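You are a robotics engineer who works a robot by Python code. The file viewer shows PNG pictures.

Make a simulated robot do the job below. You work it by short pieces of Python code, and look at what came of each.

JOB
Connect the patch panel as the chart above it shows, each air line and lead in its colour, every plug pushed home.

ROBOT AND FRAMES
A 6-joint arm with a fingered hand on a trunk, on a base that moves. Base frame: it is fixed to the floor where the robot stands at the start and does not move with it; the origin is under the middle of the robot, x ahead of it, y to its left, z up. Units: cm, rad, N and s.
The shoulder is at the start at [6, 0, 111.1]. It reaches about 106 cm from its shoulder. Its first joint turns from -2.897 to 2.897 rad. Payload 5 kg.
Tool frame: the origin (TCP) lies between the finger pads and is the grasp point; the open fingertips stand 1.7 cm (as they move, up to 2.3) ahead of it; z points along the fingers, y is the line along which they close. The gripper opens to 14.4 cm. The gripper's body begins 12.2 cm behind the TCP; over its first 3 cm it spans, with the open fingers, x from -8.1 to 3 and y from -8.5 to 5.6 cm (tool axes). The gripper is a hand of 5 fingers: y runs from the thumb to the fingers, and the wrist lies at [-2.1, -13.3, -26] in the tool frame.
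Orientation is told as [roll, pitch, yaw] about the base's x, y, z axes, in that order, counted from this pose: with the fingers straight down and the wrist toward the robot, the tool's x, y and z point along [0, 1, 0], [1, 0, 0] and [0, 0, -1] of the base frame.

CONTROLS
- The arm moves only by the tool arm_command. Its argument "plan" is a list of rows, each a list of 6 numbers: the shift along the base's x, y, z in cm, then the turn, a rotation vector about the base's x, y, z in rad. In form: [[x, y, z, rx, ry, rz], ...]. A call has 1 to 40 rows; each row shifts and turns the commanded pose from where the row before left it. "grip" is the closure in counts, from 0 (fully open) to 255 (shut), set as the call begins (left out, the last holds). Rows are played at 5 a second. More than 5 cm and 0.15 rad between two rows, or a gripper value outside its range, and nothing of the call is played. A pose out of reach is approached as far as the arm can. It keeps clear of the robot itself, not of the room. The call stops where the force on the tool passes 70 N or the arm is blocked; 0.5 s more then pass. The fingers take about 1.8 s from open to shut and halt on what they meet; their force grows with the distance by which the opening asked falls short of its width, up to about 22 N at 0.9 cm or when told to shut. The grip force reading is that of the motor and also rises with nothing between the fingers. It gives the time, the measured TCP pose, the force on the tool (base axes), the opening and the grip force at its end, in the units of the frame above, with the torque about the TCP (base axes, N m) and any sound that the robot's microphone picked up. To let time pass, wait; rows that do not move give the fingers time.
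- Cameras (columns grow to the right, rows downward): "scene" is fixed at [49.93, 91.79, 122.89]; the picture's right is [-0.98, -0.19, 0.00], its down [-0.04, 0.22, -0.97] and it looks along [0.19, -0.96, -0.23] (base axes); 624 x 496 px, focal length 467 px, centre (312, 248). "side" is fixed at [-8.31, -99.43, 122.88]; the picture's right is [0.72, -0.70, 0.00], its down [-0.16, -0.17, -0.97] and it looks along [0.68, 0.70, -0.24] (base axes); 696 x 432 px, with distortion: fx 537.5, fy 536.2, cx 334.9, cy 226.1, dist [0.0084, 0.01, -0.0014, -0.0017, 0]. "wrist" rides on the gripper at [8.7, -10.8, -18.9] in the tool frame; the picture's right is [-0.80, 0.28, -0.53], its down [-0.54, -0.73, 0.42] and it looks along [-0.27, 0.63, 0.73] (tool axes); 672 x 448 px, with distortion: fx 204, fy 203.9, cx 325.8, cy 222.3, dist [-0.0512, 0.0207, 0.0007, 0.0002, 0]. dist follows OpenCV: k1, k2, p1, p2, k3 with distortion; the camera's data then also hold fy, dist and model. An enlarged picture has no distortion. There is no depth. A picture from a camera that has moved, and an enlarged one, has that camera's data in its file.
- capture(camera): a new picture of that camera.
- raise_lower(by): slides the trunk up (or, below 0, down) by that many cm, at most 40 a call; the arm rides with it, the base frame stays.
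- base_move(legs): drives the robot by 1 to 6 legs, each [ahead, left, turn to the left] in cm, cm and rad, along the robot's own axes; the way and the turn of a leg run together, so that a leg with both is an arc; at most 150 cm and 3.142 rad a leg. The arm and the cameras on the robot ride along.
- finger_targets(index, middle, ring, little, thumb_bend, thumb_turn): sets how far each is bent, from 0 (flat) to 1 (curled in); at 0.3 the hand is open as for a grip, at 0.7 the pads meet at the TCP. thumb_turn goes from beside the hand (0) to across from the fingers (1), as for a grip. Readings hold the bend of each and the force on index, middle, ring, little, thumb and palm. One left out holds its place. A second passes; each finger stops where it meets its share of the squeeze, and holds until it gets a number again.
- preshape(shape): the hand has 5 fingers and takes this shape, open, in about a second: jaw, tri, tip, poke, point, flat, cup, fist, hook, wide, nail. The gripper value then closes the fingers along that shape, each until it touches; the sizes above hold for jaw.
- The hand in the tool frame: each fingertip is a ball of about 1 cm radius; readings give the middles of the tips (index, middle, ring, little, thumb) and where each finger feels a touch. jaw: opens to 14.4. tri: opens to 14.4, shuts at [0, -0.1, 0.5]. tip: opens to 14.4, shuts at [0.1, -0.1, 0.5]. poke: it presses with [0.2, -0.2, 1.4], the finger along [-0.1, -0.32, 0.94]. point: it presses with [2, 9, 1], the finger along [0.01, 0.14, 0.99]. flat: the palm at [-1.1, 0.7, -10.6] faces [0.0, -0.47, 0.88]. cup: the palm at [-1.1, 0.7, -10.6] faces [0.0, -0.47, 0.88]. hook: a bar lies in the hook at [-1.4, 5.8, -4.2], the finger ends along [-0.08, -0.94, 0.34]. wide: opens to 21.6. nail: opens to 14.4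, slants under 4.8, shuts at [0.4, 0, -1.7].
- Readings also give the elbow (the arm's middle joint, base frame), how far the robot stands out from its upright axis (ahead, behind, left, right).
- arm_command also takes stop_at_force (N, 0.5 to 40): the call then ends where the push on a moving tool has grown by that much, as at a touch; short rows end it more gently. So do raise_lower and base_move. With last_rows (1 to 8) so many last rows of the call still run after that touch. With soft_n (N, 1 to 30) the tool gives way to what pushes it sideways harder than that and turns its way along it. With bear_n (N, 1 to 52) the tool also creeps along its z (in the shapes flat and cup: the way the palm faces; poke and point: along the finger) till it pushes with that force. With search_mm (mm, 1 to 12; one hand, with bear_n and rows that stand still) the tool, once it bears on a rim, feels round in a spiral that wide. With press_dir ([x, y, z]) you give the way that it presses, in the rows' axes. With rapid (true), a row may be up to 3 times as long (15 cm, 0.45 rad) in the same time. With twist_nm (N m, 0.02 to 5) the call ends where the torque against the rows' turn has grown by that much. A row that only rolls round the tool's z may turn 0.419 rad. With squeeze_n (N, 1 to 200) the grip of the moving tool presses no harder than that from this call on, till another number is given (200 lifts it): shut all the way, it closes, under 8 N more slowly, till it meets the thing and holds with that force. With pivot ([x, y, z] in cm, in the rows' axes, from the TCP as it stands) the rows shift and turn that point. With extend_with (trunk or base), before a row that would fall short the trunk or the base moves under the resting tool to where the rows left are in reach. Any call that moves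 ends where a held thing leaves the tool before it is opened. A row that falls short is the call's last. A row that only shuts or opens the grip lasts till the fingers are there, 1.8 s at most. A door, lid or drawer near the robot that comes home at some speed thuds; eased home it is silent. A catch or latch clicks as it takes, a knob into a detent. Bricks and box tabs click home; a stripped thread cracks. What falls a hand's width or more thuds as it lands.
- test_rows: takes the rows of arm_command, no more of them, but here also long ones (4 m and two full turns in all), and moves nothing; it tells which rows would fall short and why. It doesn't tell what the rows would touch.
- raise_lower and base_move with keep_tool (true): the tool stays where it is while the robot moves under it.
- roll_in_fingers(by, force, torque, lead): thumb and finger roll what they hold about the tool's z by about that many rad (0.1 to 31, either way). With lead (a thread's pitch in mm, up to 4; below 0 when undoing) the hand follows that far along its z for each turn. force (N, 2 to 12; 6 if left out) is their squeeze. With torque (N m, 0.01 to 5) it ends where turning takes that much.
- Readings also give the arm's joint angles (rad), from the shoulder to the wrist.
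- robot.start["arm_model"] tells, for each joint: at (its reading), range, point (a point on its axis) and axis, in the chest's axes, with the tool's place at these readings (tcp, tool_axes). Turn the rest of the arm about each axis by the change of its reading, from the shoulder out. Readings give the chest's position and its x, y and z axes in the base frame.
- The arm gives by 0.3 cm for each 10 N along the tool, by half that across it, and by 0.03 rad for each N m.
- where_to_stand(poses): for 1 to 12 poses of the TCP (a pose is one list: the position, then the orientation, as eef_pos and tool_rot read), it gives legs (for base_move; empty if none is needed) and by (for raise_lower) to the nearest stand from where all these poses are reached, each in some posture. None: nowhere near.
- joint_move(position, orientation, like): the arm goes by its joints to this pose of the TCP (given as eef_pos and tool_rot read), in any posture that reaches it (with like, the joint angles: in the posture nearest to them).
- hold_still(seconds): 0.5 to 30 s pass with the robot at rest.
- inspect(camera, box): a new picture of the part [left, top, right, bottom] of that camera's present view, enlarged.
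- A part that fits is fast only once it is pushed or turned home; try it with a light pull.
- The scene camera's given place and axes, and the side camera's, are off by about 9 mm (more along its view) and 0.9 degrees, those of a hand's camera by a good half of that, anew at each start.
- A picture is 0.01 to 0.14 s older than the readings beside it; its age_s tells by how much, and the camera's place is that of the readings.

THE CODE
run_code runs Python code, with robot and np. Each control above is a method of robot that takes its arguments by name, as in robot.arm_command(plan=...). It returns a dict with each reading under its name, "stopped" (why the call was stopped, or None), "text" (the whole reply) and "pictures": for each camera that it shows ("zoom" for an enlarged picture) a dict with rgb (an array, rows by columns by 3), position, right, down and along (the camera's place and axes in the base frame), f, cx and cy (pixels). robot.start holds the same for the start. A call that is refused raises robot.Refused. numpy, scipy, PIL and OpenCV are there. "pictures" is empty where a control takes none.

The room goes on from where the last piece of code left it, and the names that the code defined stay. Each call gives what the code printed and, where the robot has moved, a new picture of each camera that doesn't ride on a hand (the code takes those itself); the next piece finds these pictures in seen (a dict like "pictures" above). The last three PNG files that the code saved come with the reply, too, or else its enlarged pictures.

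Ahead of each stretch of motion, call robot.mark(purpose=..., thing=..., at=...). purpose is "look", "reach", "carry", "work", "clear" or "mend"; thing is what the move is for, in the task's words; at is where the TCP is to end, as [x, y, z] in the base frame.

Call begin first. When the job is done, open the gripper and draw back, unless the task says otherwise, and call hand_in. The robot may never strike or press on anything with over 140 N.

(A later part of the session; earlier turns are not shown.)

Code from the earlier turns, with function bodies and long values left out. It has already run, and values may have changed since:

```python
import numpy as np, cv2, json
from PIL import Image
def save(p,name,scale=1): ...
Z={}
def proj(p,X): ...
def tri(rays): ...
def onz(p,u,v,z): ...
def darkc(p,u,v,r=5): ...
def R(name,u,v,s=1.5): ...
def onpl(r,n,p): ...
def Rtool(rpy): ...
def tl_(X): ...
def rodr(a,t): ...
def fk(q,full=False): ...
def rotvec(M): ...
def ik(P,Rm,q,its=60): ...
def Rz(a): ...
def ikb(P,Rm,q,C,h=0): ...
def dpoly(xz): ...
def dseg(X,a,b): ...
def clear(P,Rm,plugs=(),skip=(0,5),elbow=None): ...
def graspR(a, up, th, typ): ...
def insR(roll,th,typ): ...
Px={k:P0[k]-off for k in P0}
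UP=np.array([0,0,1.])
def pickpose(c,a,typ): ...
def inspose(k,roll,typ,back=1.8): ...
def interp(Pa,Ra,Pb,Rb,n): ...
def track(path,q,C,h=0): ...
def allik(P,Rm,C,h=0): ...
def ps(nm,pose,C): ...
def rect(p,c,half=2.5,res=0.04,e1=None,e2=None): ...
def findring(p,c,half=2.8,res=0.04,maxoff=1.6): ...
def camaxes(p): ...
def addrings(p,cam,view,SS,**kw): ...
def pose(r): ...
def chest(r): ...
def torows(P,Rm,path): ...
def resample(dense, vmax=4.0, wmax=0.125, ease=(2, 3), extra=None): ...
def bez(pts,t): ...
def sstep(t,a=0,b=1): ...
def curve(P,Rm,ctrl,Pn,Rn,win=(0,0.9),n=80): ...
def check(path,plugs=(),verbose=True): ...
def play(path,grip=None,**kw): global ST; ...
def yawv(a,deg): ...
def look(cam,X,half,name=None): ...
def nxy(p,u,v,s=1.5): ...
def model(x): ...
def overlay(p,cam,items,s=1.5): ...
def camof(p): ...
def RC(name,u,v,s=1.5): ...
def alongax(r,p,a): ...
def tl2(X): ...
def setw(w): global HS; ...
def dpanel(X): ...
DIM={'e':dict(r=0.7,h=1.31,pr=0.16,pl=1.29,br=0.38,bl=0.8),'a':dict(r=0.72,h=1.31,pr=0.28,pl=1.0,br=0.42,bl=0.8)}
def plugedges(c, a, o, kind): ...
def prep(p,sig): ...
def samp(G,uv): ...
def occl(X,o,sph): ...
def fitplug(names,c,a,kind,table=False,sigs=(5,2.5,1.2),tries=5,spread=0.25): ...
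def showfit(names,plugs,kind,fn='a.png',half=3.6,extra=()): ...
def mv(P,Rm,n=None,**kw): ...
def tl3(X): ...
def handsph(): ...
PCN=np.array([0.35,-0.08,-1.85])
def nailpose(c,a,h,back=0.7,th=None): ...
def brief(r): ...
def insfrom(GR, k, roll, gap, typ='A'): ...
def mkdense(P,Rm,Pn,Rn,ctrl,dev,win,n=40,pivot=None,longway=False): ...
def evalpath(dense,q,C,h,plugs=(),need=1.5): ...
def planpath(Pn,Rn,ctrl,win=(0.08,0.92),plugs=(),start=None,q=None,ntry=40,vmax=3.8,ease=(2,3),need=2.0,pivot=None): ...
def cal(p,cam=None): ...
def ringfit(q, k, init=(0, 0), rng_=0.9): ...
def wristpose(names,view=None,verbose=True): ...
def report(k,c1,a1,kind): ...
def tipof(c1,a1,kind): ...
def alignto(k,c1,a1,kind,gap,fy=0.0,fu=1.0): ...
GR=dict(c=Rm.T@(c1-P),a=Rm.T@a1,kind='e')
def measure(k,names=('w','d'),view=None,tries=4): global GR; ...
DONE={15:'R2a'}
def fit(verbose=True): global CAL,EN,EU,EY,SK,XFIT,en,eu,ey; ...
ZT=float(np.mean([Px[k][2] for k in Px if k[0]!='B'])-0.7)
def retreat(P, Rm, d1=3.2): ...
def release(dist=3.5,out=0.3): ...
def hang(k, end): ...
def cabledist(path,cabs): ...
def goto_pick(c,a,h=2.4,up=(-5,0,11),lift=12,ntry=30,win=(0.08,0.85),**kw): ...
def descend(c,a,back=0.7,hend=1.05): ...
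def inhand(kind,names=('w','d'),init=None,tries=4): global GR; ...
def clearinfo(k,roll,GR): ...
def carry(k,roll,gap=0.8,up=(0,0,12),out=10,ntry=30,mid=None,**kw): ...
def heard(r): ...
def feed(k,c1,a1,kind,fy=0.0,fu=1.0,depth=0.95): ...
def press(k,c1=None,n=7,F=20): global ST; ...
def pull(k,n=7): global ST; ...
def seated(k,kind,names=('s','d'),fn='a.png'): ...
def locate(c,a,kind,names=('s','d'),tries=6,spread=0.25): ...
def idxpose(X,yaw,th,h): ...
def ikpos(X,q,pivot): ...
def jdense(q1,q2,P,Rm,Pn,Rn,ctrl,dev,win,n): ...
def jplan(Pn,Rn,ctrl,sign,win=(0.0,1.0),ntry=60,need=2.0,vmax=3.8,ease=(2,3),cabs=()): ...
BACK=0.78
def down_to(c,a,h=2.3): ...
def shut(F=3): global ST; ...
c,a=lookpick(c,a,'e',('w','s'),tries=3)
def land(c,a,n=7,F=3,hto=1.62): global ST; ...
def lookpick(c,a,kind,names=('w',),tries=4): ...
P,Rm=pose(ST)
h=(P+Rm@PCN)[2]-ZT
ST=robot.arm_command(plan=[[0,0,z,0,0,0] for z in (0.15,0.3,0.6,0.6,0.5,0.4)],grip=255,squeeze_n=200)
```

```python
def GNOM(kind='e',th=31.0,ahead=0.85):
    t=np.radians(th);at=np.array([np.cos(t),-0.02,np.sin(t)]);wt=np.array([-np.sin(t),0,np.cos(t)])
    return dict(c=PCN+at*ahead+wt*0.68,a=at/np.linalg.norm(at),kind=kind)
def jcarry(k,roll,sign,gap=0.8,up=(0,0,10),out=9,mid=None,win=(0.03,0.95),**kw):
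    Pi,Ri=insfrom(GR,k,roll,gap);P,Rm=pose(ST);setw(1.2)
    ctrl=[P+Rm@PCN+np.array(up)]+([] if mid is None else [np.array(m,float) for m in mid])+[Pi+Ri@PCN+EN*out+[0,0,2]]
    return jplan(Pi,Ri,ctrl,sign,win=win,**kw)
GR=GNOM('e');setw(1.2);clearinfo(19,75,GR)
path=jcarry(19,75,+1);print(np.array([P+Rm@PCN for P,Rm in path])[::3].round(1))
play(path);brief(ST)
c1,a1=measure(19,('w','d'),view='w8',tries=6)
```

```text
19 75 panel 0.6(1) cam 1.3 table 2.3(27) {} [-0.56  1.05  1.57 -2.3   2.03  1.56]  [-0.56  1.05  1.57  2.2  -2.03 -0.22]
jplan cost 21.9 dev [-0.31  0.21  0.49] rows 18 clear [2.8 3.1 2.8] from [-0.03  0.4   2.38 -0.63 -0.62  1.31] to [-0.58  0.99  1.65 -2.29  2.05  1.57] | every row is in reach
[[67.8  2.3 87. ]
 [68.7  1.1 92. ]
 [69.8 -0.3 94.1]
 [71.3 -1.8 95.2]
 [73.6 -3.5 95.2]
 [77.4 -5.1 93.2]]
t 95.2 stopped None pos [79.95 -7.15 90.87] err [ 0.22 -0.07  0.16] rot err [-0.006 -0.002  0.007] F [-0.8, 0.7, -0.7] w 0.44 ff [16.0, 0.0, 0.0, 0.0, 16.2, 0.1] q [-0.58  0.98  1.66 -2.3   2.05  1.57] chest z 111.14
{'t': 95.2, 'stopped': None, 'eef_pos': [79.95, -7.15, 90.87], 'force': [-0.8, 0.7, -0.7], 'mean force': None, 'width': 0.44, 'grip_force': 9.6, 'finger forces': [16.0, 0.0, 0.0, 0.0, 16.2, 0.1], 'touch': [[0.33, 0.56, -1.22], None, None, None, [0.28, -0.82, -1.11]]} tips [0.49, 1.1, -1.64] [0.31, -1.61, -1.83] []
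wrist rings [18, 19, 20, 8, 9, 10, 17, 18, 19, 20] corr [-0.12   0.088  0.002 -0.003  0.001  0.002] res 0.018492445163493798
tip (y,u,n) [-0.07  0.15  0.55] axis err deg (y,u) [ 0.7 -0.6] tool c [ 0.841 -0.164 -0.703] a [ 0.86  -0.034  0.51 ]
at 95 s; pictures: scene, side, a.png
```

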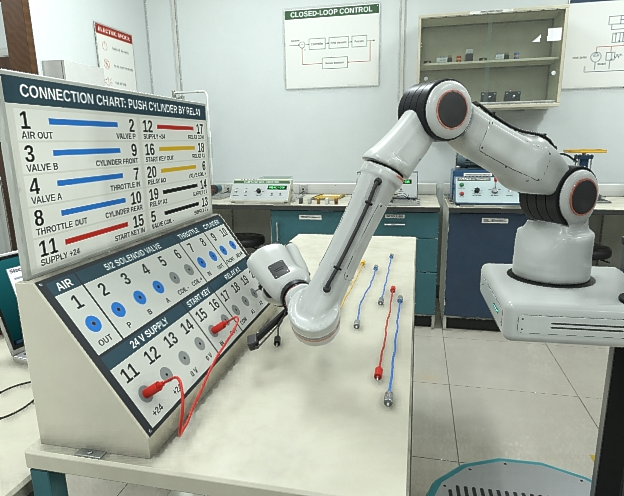

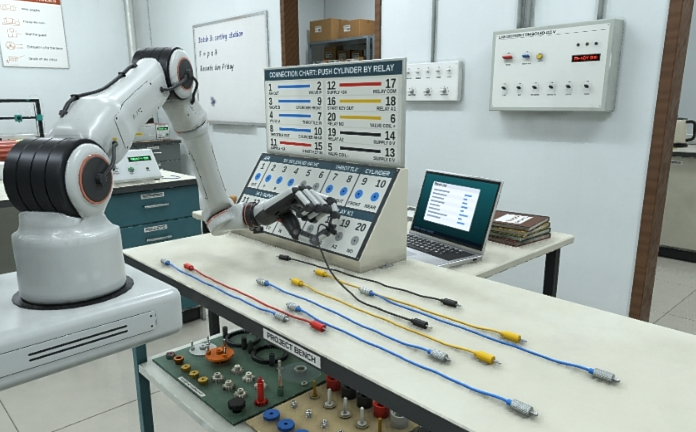

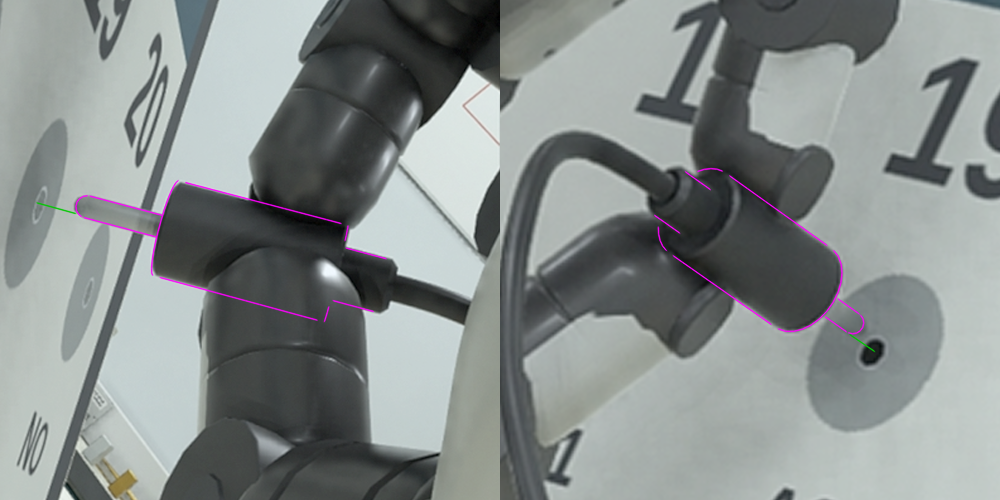

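```python
def insert(k,c1,a1,name,names=('w','d')):
    kind=GR['kind'];d=feed(k,c1,a1,kind)
    if d<0.42: print('NOT IN HOLE');return False
    hd=press(k,n=8)
    if not any('snap' in x or 'click' in x for x in hd):
        hd=press(k,n=5,F=24)
    if not any('snap' in x or 'click' in x for x in hd): print('NO SNAP');return False
    pull(k);D=DIM[kind]
    release();DONE[k]=name;seated(k,kind,names,fn='q.png');return True
ok=insert(19,c1,a1,'K1a');print(ok)
if ok:
    c,a=locate(onz(cal(robot.start['pictures']['side']),421,322,82.7),[-0.1,-1,0],'e');save(look('side',c+[3,10,0],14,'d2_'),'b.png',1.5)
```

```text
t 97.5 stopped None pos [80.9  -7.05 89.88] err [-0.17  0.04  0.02] rot err [ 0.007 -0.003 -0.001] F [-2.8, -1.1, 2.7] w 0.44 ff [16.4, 0.0, 0.1, 0.0, 16.0, 0.0] q [-0.57  1.02  1.61 -2.31  2.05  1.58] chest z 111.14
depth by arm 0.79 F 3.8 [0.05, -0.03, 0.01] []
press: F 14.1 moved -0.73 M [0.1, -0.04, 0.09] ff [21.6, 0.0, 0.0, 0.0, 18.3, 0.0] stopped None ['heard: snap']
pull: F -8.0 moved 0.18 []
t 104.4 stopped None pos [78.39 -4.46 92.41] err [-0.38  0.05  0.33] rot err [ 0.003 -0.003 -0.002] F [0.9, 0.0, 0.1] w 2.43 ff [0.1, 0.1, 0.0, 0.1, 0.0, 0.0] q [-0.63  0.96  1.66 -2.28  2.09  1.53] chest z 111.22
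True
plug [ 65.57  -44.543  82.695] [-0.019 -1.     0.   ] yaw -91.1 score 64
at 104 s; pictures: scene, side, q.png, a.png, b.png
```

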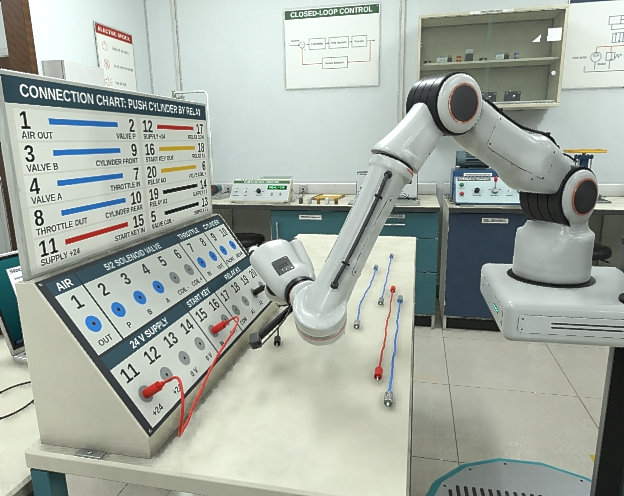

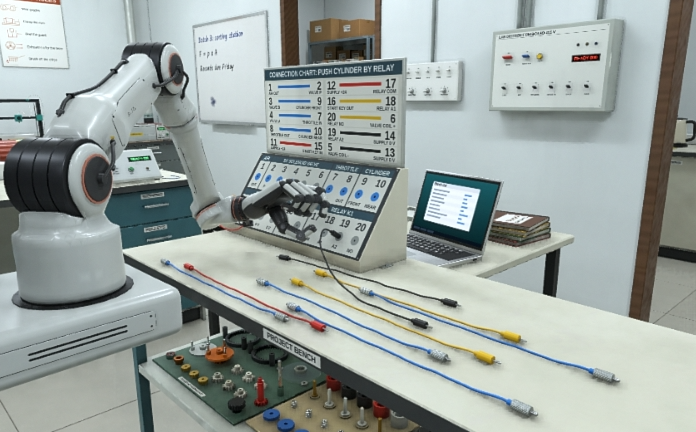

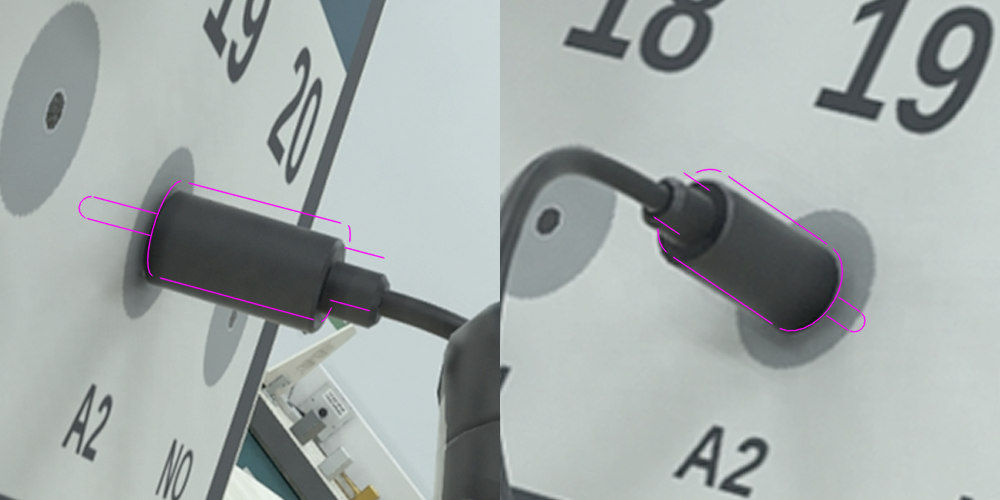

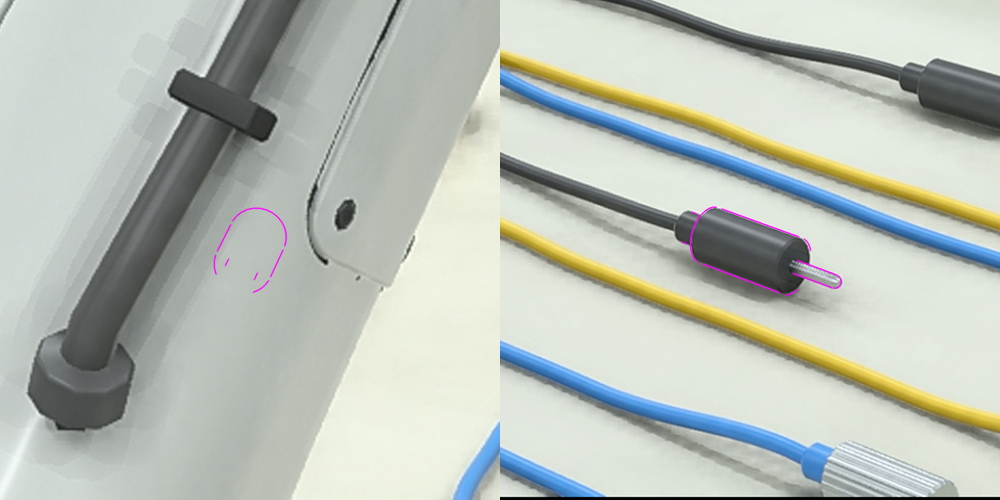

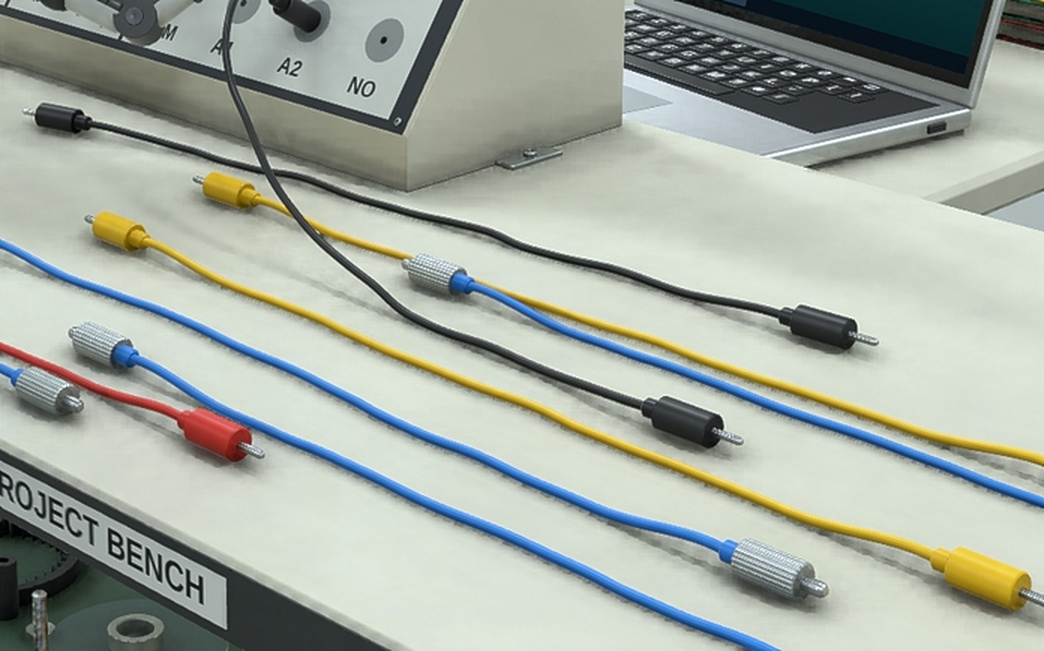

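```python
def pull(k,n=6):
    global ST
    P0b,_=pose(ST)
    ST=robot.arm_command(plan=[[0,0,0,0,0,0]]*n,bear_n=4,press_dir=[float(x) for x in EN])
    print('pull: F %.1f'%(np.array(ST['force'])@EN),'moved %.2f'%((pose(ST)[0]-P0b)@EN),heard(ST))
def jreach(c,a,sign,h=2.3,up=(-6,0,11),lift=14,mid=None,win=(0.05,0.88),**kw):
    P,Rm=pose(ST);Pn,Rn=nailpose(c,a,h,BACK);B_=Pn+Rn@PCN;setw(2.5);A_=P+Rm@PCN
    ctrl=[A_+np.array(up)]+([] if mid is None else [np.array(m,float) for m in mid])+[B_+[0,0,lift]+(A_-B_)*[0.15,0.15,0],B_+[0,0,lift*0.45]]
    return jplan(Pn,Rn,ctrl,sign,win=win,**kw)
path=jreach(c,a,+1,up=(-6,1,13),lift=16,ntry=30);print(cabledist(path,[hang(19,c)]))
robot.mark(purpose='reach',thing='black lead, other plug',at=[float(x) for x in nailpose(c,a,1.3)[0]])
play(path,grip=217);c,a=lookpick(c,a,'e')
```

```text
jplan cost 28.4 dev [-0.22  0.21  0.09] rows 23 clear [1.4 5.3 2.7] from [-0.63  0.96  1.66 -2.28  2.09  1.53] to [ 0.27  0.94  1.4  -1.13  1.74  2.83] | every row is in reach
[ 4.1  5.2  5.8  6.   6.5  7.1  8.1  9.   9.9 10.6  9.6  8.4  7.9  8.   8.9 10.3 12.1 14.2 14.9 14.9 14.3 13.3 12.7]
t 110.1 stopped None pos [ 65.52 -44.52  82.45] err [ 0.03 -0.08 -0.09] rot err [ 0.002 -0.001 -0.003] F [-0.6, 0.0, 0.4] w 2.07 ff [0.0, 0.1, 0.0, 0.0, 0.1, 0.1] q [ 0.26  0.94  1.4  -1.13  1.75  2.82] chest z 111.03
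plug [ 65.446 -44.627  82.695] [-0.021 -1.     0.   ] score 41 pinch rel (along,lat,h) [-0.79 -0.15  2.21] yaw off -0.1
at 110 s; pictures: scene, side, p.png
```

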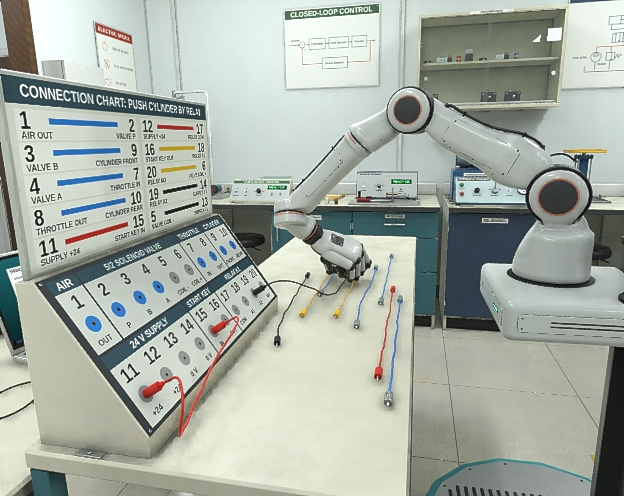

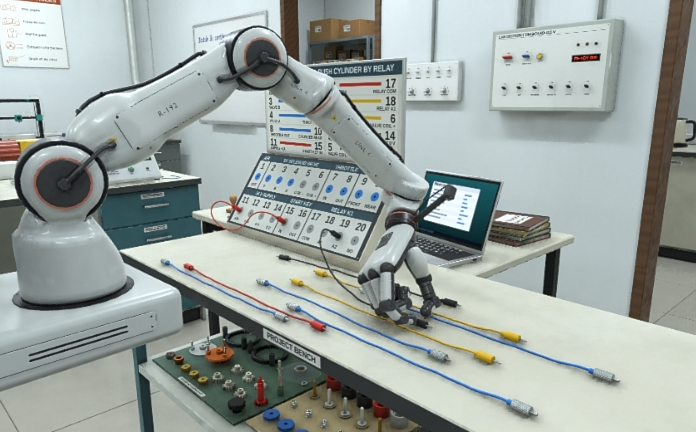

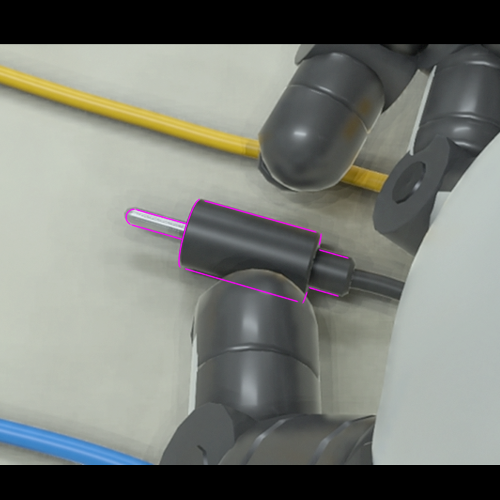

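```python
h=land(c-np.cross(a,UP)*0.12,a)
if h<1.6 and ST['mean force'][2]>0.8:
    shut();inhand('e',('w','d'),tries=4)
```

```text
landed h 1.41 along -0.75 lat -0.14 F [-0.4, 0.3, 2.7] [-0.3, 0.15, 2.41] ff [0.0, 0.1, 0.0, 0.0, 0.7, 0.1] touch [None, None, None, None, [-0.37, -2.6, -0.71]]
{'t': 113.9, 'stopped': None, 'eef_pos': [65.6, -44.52, 81.6], 'force': [-0.5, 0.0, 2.7], 'mean force': [0.09, -0.24, 2.27], 'width': 0.89, 'grip_force': 5.2, 'finger forces': [3.1, 0.1, 0.0, 0.0, 4.2, 0.0], 'touch': [[0.24, 0.67, -1.43], None, None, None, [0.12, -0.84, -1.37]]} tips [0.46, 1.3, -1.69] [0.25, -1.65, -1.78] []
in hand {'c': array([ 0.655, -0.097, -0.978]), 'a': array([ 0.819, -0.134,  0.557]), 'kind': 'e'} theta 34.2 ahead of balls 0.74 offset 0.54 score 61
at 114 s; pictures: scene, side, a.png
```

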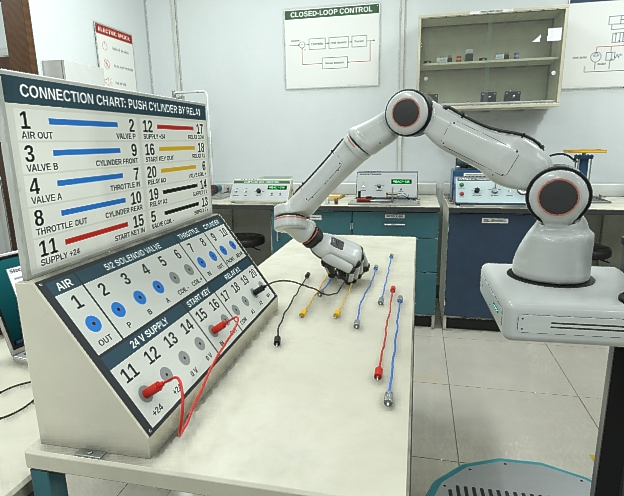

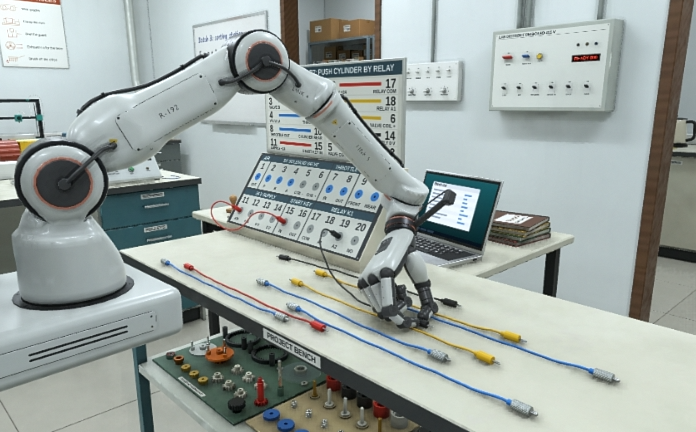

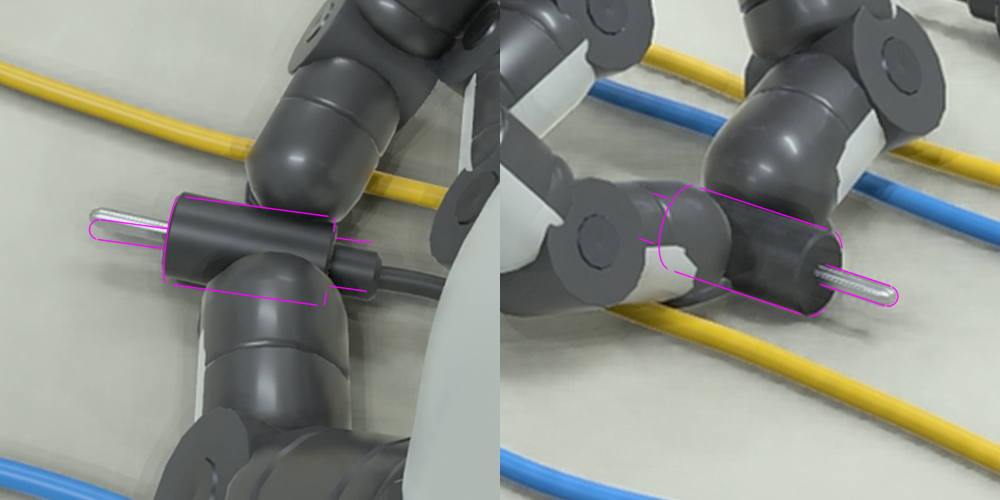

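```python
def docarry(k,path,what):
    P,Rm=pose(ST);path=[(P+[0,0,0.15],Rm),(P+[0,0,0.55],Rm)]+[p for p in path if p[0][2]>P[2]+0.9 or np.linalg.norm(p[0]-P)>3]
    robot.mark(purpose='carry',thing='%s to socket %d'%(what,k),at=[float(x) for x in path[-1][0]])
    play(path,grip=255,squeeze_n=200);brief(ST)
GR=GNOM('e',ahead=0.78);setw(1.2)
for roll in (-100,-85,-70): clearinfo(14,roll,GR)
path=jcarry(14,-85,+1,up=(0,7,17),out=11,mid=[(68,5,104)],ntry=30)
print([round(float(np.linalg.norm(P+Rm@GR['c']-SK[19])),1) for P,Rm in path]);print(np.array([P+Rm@PCN for P,Rm in path])[::3].round(1))
docarry(14,path,'black lead plug')
c1,a1=measure(14,('w','s'),tries=6);save(Z['s'],'b.png',1.5)
```

```text
14 -100 panel 0.5(1) cam 1.1 table 1.8(2) {15: 1.8} [-0.22  0.79  1.6   0.97  1.06  1.52]  [-0.22  0.79  1.6  -1.6  -1.06 -1.05]
14 -85 panel 0.5(1) cam 1.1 table 2.5(2) {15: 1.7} [-0.25  0.8   1.44  0.57  1.12  1.76]  [-0.25  0.8   1.44 -1.96 -1.12 -0.78]
14 -70 panel 0.5(1) cam 1.1 table 3.5(2) {15: 1.6} [-0.31  0.85  1.26  0.2   1.27  1.9 ]  [-0.31  0.85  1.25 -2.23 -1.27 -0.54]
jplan cost 21.8 dev [0. 0. 0.] rows 23 clear [0.5 3.  2.5] from [ 0.26  0.95  1.39 -1.12  1.74  2.84] to [-0.26  0.73  1.53  0.59  1.1   1.76] | every row is in reach
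[41.8, 40.0, 37.4, 34.7, 31.9, 29.1, 26.4, 23.9, 21.7, 19.7, 18.3, 17.3, 17.1, 17.5, 18.5, 20.1, 21.9, 24.0, 26.0, 27.6, 28.3, 28.3, 28.2]
[[ 65.7 -43.2  84.7]
 [ 66.  -35.7  91.8]
 [ 66.6 -25.7  96.2]
 [ 67.5 -15.2  98.7]
 [ 68.7  -4.5  99.8]
 [ 70.6   6.3  99.6]
 [ 73.9  16.6  97.2]
 [ 79.5  21.3  92. ]]
t 120.1 stopped None pos [80.9  22.96 90.52] err [ 0.18 -0.07 -0.17] rot err [-0.002 -0.007  0.003] F [0.1, -0.8, -0.3] w 0.43 ff [8.8, 0.0, 0.0, 0.1, 8.4, 0.1] q [-0.26  0.73  1.54  0.6   1.09  1.75] chest z 110.98
{'t': 120.1, 'stopped': None, 'eef_pos': [80.9, 22.96, 90.52], 'force': [0.1, -0.8, -0.3], 'mean force': None, 'width': 0.43, 'grip_force': 9.3, 'finger forces': [8.8, 0.0, 0.0, 0.1, 8.4, 0.1], 'touch': [[0.25, 0.45, -1.24], None, None, None, [0.17, -0.76, -1.35]]} tips [0.53, 1.17, -1.63] [0.29, -1.53, -1.79] []
wrist rings [13, 14, 14, 15, 16] corr [ 0.167  0.051  0.082 -0.    -0.001 -0.001] res 0.02470594355659328
tip (y,u,n) [0.03 0.1  0.48] axis err deg (y,u) [0.2 2. ] tool c [ 0.683 -0.146 -0.763] a [ 0.856 -0.047  0.515]
at 120 s; pictures: scene, side, a.png, b.png
```

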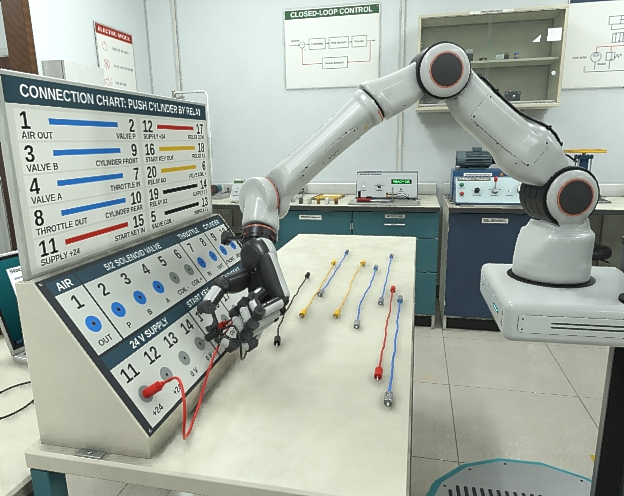

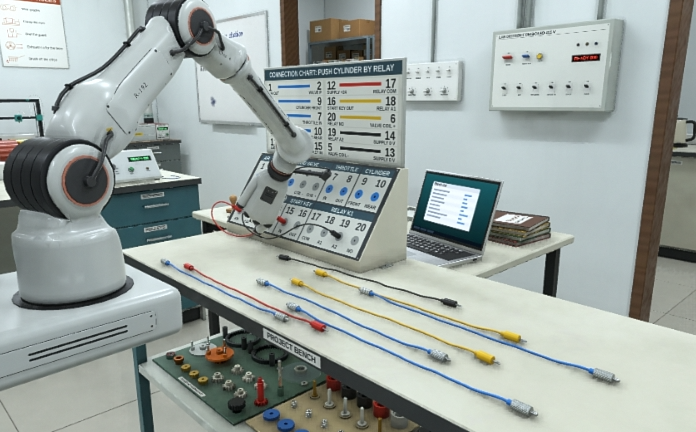

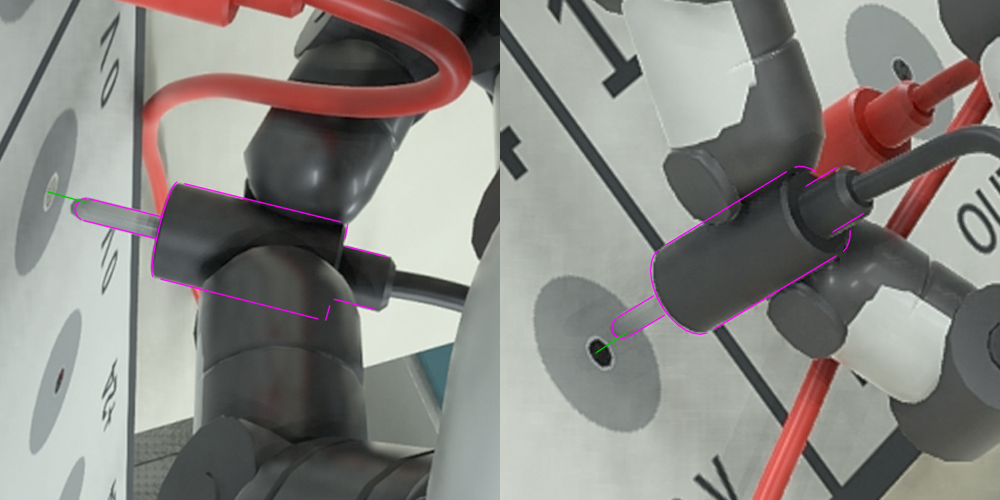

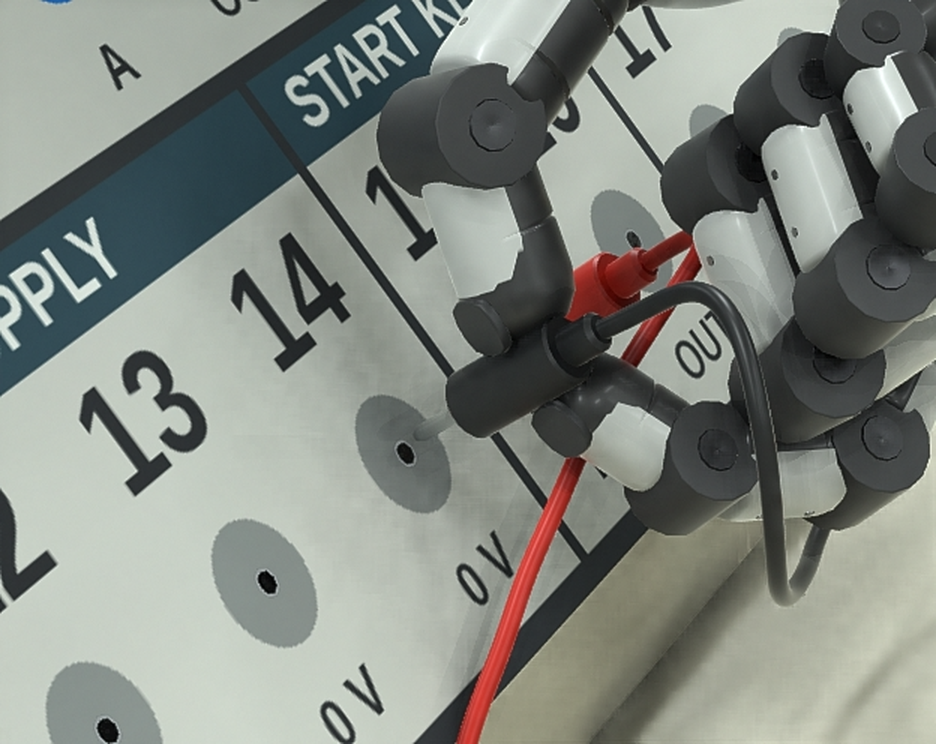

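```python
ok=insert(14,c1,a1,'K1b',('w','s'));print(ok)
save(look('scene',np.array([78,18,88.]),13,'s'),'b.png',1.5)
if ok: c,a=locate(Px['K2b'],[0.04,-1,0],'e')
```

```text
t 122.4 stopped None pos [81.71 22.85 89.69] err [-0.35 -0.06 -0.01] rot err [-0.002  0.002 -0.007] F [-1.6, -0.1, 2.4] w 0.4 ff [16.3, 0.0, 0.0, 0.0, 16.5, 0.0] q [-0.25  0.78  1.47  0.56  1.14  1.78] chest z 110.98
depth by arm 0.67 F 2.7 [-0.01, -0.01, -0.05] []
press: F 12.9 moved -0.78 M [-0.09, 0.04, -0.16] ff [20.0, 0.1, 0.1, 0.1, 20.0, 0.0] stopped None ['heard: snap']
pull: F -6.1 moved 0.15 []
t 128.7 stopped None pos [79.1  20.41 91.79] err [-0.34 -0.01  0.03] rot err [-0.001  0.002  0.   ] F [-0.8, -0.4, 0.2] w 2.51 ff [0.0, 0.0, 0.1, 0.0, 0.1, 0.1] q [-0.22  0.67  1.6   0.56  1.14  1.73] chest z 111.13
True
plug [ 77.691 -42.676  82.695] [ 0.041 -0.999  0.   ] yaw -87.7 score 105
at 129 s; pictures: scene, side, q.png, b.png, a.png
```

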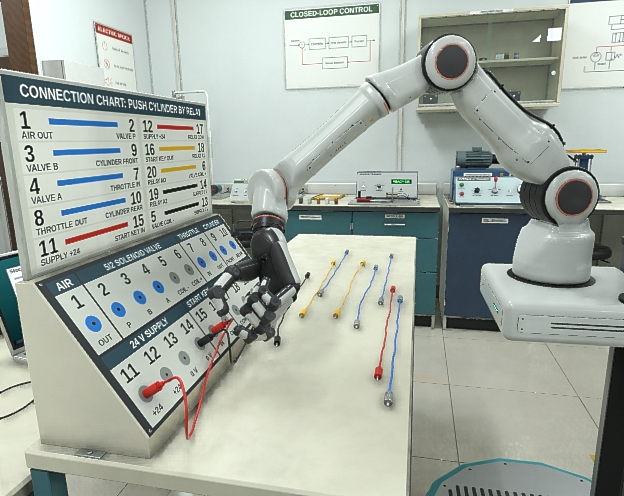

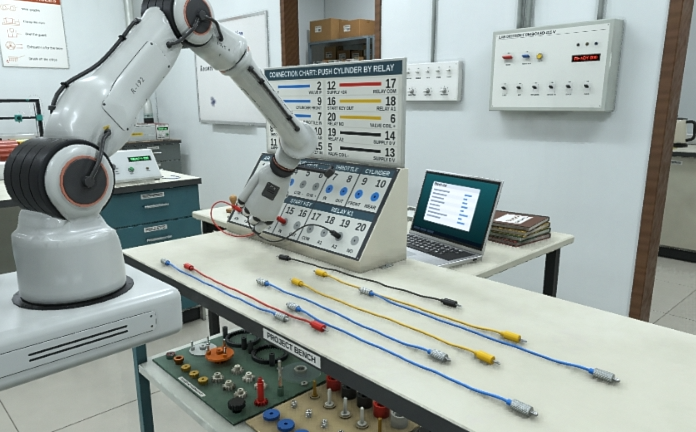

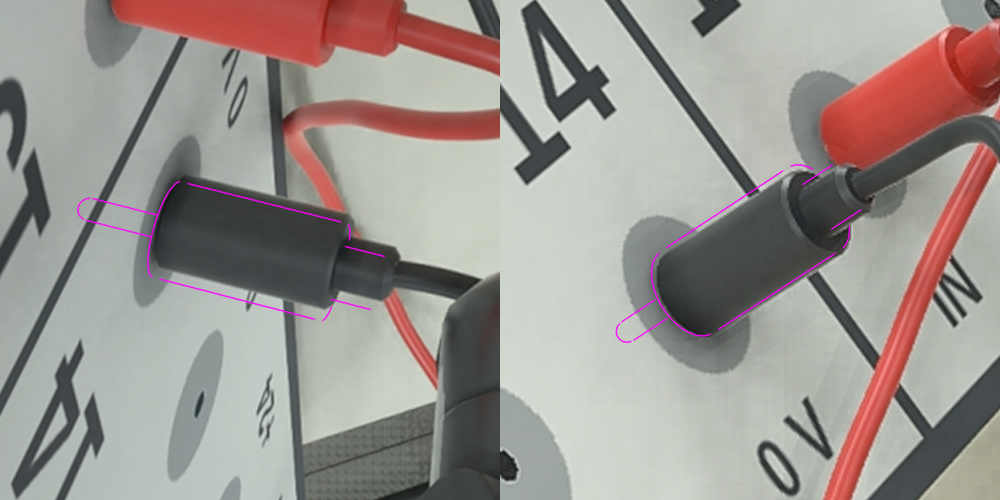

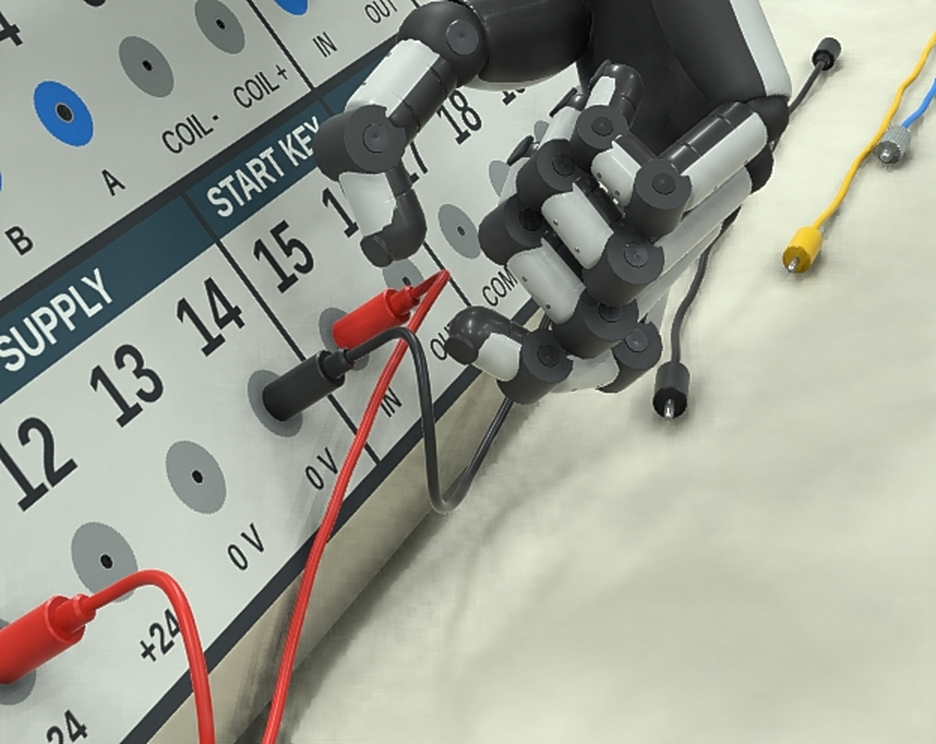

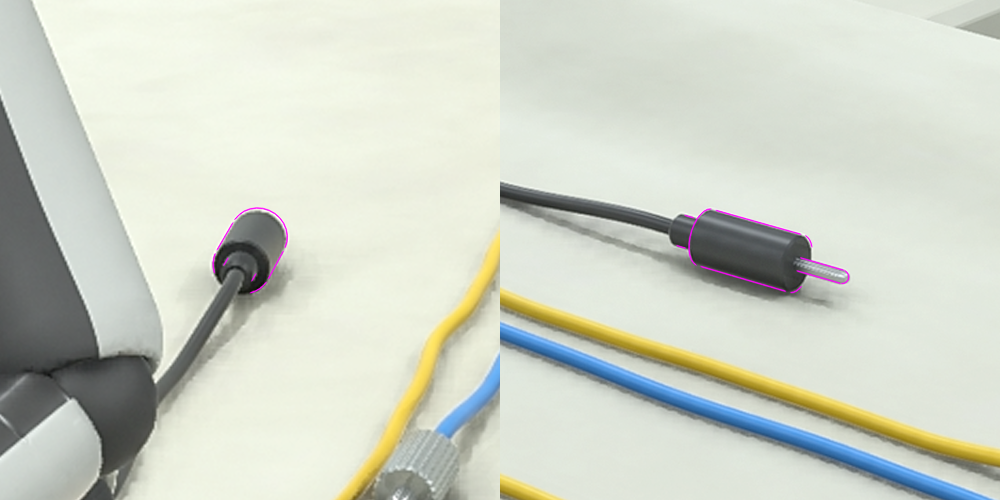

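```python
path=jreach(c,a,+1,up=(-9,-4,10),lift=14,mid=[(66,-15,100)],ntry=30,need=3);print(cabledist(path,[hang(19,SK[16]),hang(15,SK[11])]))
robot.mark(purpose='reach',thing='second black lead, far plug',at=[float(x) for x in nailpose(c,a,1.3)[0]])
play(path,grip=217);c,a=lookpick(c,a,'e')
def grasp(c,a,kind,names=('w','d'),latoff=0):
    global ST
    h=land(c+np.cross(a,UP)*latoff,a)
    if ST['mean force'][2]<0.8 and ST['force'][2]<1.8:
        ST=robot.arm_command(plan=[[0]*6]*4,bear_n=3,press_dir=[0,0,-1]);P,Rm=pose(ST);h=(P+Rm@PCN)[2]-ZT;print('more: h %.2f'%h,ST['force'],ST.get('touch'))
    if h>1.62: print('TOO HIGH');return False
    shut();P,Rm=pose(ST);X=P+Rm@PCN
    tiles=[]
    for n,cam in (('w','wrist'),('s','scene'),('d','side')):
        if n in names: p=look(cam,X+a*0.7,4,n);tiles.append(cv2.resize(p['rgb'],(int(p['rgb'].shape[1]*448/p['rgb'].shape[0]),448)))
    Image.fromarray(np.hstack(tiles)).save('a.png');return True
```

```text
jplan cost 21.4 dev [ 0.04 -0.21  0.14] rows 22 clear [1.4 3.1 1.9] from [-0.22  0.67  1.6   0.56  1.14  1.73] to [ 0.19  1.27  0.76 -1.32  2.12  2.47] | every row is in reach
[ 1.6  4.   7.2 10.5 11.7 10.9 10.1  9.7 10.  10.8 12.2 13.9 15.9 17.6 18.5 19.7 20.7 20.8 21.1 20.2 19.8 19.4]
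t 134.2 stopped None pos [ 77.85 -42.49  82.46] err [ 0.24  0.09 -0.08] rot err [ 0.004 -0.001 -0.002] F [-0.5, 0.2, -0.1] w 2.2 ff [0.0, 0.0, 0.0, 0.0, 0.0, 0.0] q [ 0.18  1.26  0.76 -1.31  2.12  2.48] chest z 111.14
plug [ 77.547 -42.714  82.695] [ 0.037 -0.999  0.   ] score 45 pinch rel (along,lat,h) [-0.89 -0.39  2.22] yaw off 0.1
at 134 s; pictures: scene, side, p.png
```

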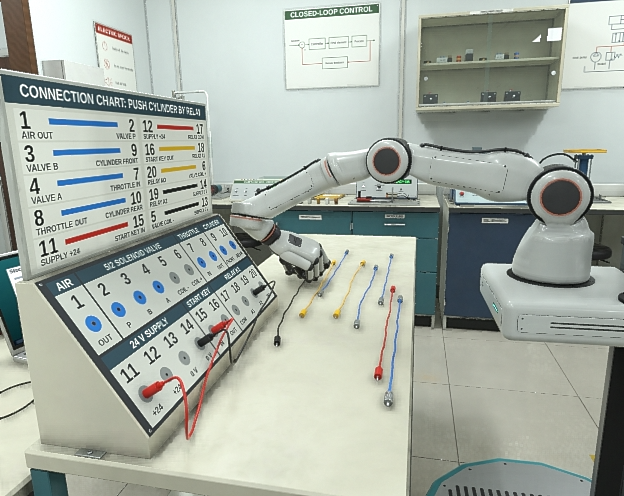

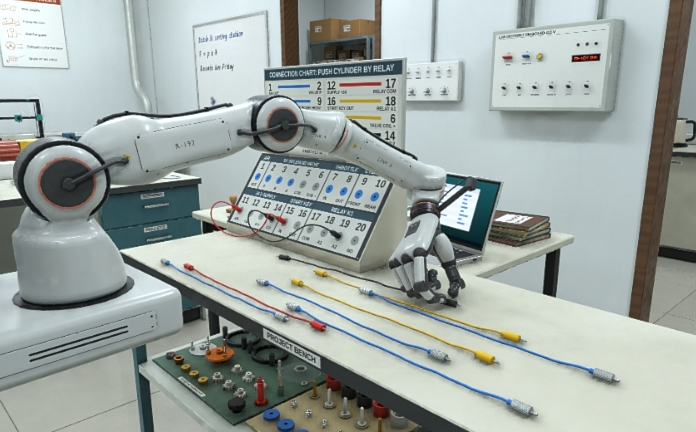

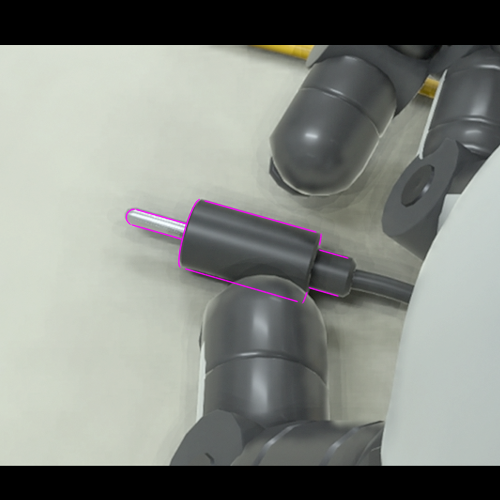

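```python
ok=grasp(c,a,'e')
GR=GNOM('e',ahead=0.8);setw(1.2)
for roll in (-100,-85,-75,-65): clearinfo(13,roll,GR)
path=jcarry(13,-75,+1,up=(-8,3,16),out=11,mid=[(62,-5,104),(68,20,102)],ntry=30,need=3)
print([round(float(np.linalg.norm(P+Rm@GR['c']-[74.4,5.5,82.7])),1) for P,Rm in path]);print(np.array([P+Rm@PCN for P,Rm in path])[::3].round(1))
```

```text
landed h 1.30 along -0.83 lat 0.02 F [0.1, -1.1, 2.3] [0.08, 0.48, 1.96] ff [1.3, 0.0, 0.1, 0.0, 1.8, 0.1] touch [[-0.29, 1.43, -0.71], None, None, None, [-0.27, -2.4, -0.79]]
{'t': 137.2, 'stopped': None, 'eef_pos': [77.42, -42.57, 81.51], 'force': [0.7, -0.3, 3.1], 'mean force': [0.21, -0.26, 3.19], 'width': 0.93, 'grip_force': 4.6, 'finger forces': [2.6, 0.0, 0.0, 0.1, 4.9, 0.0], 'touch': [[0.33, 0.43, -1.43], None, None, None, [-0.16, -1.39, -1.21]]} tips [0.53, 1.26, -1.58] [0.42, -1.71, -1.75] []
13 -100 panel 0.5(1) cam 1.1 table 1.8(2) {15: 1.0, 14: 1.8} [-0.31  0.82  1.54  1.02  1.    1.6 ]  [-0.31  0.82  1.54 -1.59 -1.   -1.01]
13 -85 panel 0.5(1) cam 1.1 table 2.5(2) {15: 0.5, 14: 1.7} [-0.34  0.84  1.37  0.59  1.08  1.85]  [-0.34  0.85  1.37 -1.97 -1.08 -0.71]
13 -75 panel 0.5(1) cam 1.1 table 3.2(2) {15: 1.0, 14: 1.6} [-0.37  0.88  1.23  0.32  1.2   1.96]  [-0.37  0.88  1.23 -2.16 -1.2  -0.53]
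13 -65 panel 0.5(1) cam 1.1 table 3.9(1) {15: -0.0, 14: 1.5} [-0.41  0.94  1.07  0.07  1.36  2.  ]  [-0.41  0.94  1.07 -2.3  -1.36 -0.37]
jplan cost 21.2 dev [ 0.05 -0.05  0.26] rows 25 clear [0.4 3.1 2.4] from [ 0.19  1.27  0.78 -1.3   2.09  2.5 ] to [-0.38  0.81  1.33  0.34  1.17  1.96] | every row is in reach
[47.9, 46.8, 44.9, 42.6, 40.1, 37.4, 34.7, 32.1, 29.5, 27.0, 24.6, 22.5, 20.8, 19.4, 18.6, 18.3, 18.6, 19.5, 20.7, 22.1, 23.5, 24.3, 24.5, 24.4, 24.4]
[[ 76.8 -41.6  84.6]
 [ 72.6 -35.5  91.9]
 [ 69.6 -25.8  96.5]
 [ 67.9 -15.2  99.2]
 [ 67.4  -4.3 100.6]
 [ 68.    6.6 100.9]
 [ 70.2  17.3  99.8]
 [ 75.7  25.8  95.6]
 [ 80.5  26.9  91.4]]
at 137 s; pictures: scene, side, a.png
```

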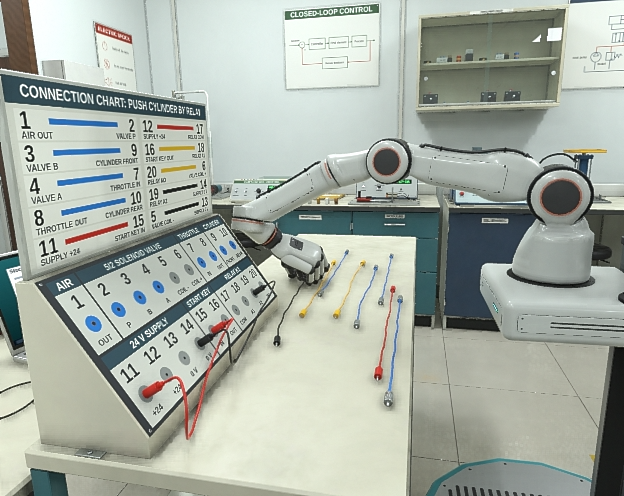

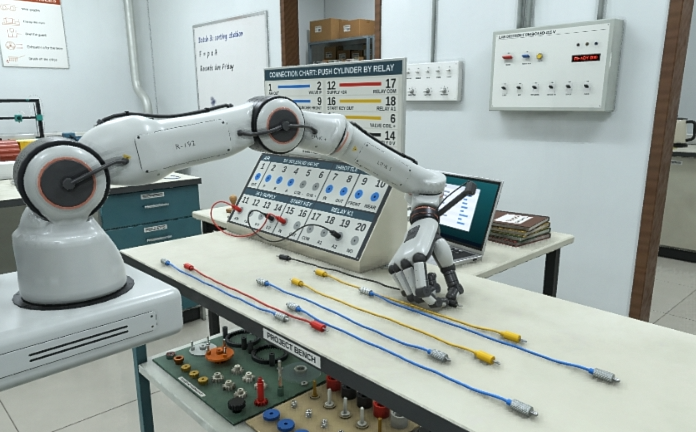

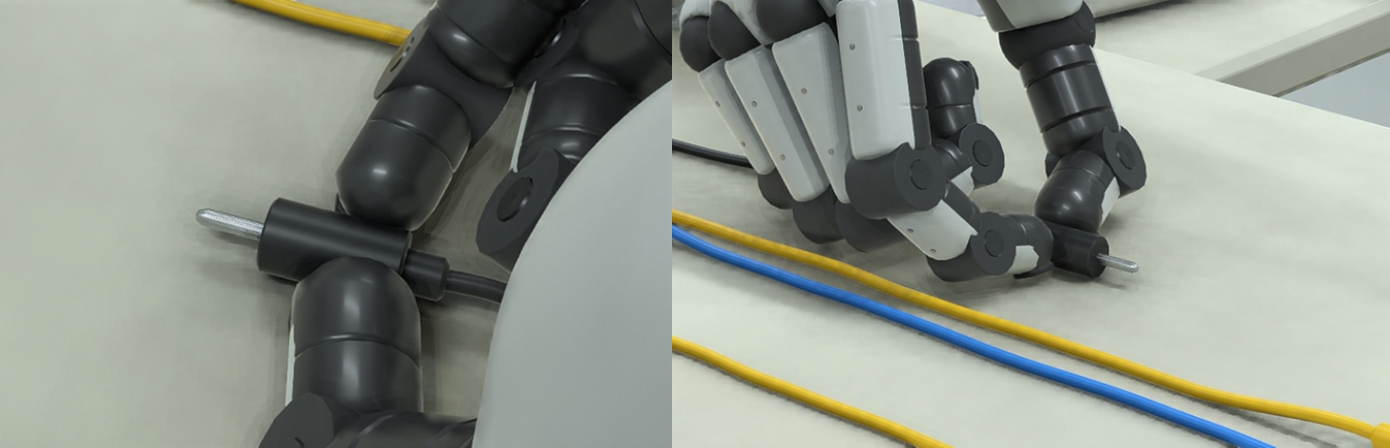

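```python
docarry(13,path,'second black lead plug')
c1,a1=measure(13,('w','s'),tries=6);save(Z['s'],'b.png',1.5)
```

```text
t 144.0 stopped None pos [80.79 28.34 90.35] err [ 0.03 -0.24 -0.2 ] rot err [-0.011  0.001 -0.002] F [0.0, 0.4, -0.2] w 0.32 ff [10.3, 0.1, 0.1, 0.0, 10.3, 0.0] q [-0.38  0.81  1.32  0.32  1.18  1.97] chest z 111.01
{'t': 144.0, 'stopped': None, 'eef_pos': [80.79, 28.34, 90.35], 'force': [0.0, 0.4, -0.2], 'mean force': None, 'width': 0.32, 'grip_force': 9.7, 'finger forces': [10.3, 0.1, 0.1, 0.0, 10.3, 0.0], 'touch': [[0.31, 0.5, -1.14], None, None, None, [0.18, -0.8, -1.22]]} tips [0.47, 1.09, -1.49] [0.34, -1.47, -1.86] []
wrist rings [12, 13, 14, 15] corr [ 0.111  0.187  0.01  -0.    -0.001  0.   ] res 0.01678414081169921
tip (y,u,n) [-0.25  0.1   0.46] axis err deg (y,u) [-4.7  3.3] tool c [ 0.776 -0.235 -0.589] a [ 0.897 -0.058  0.438]
at 144 s; pictures: scene, side, a.png, b.png
```

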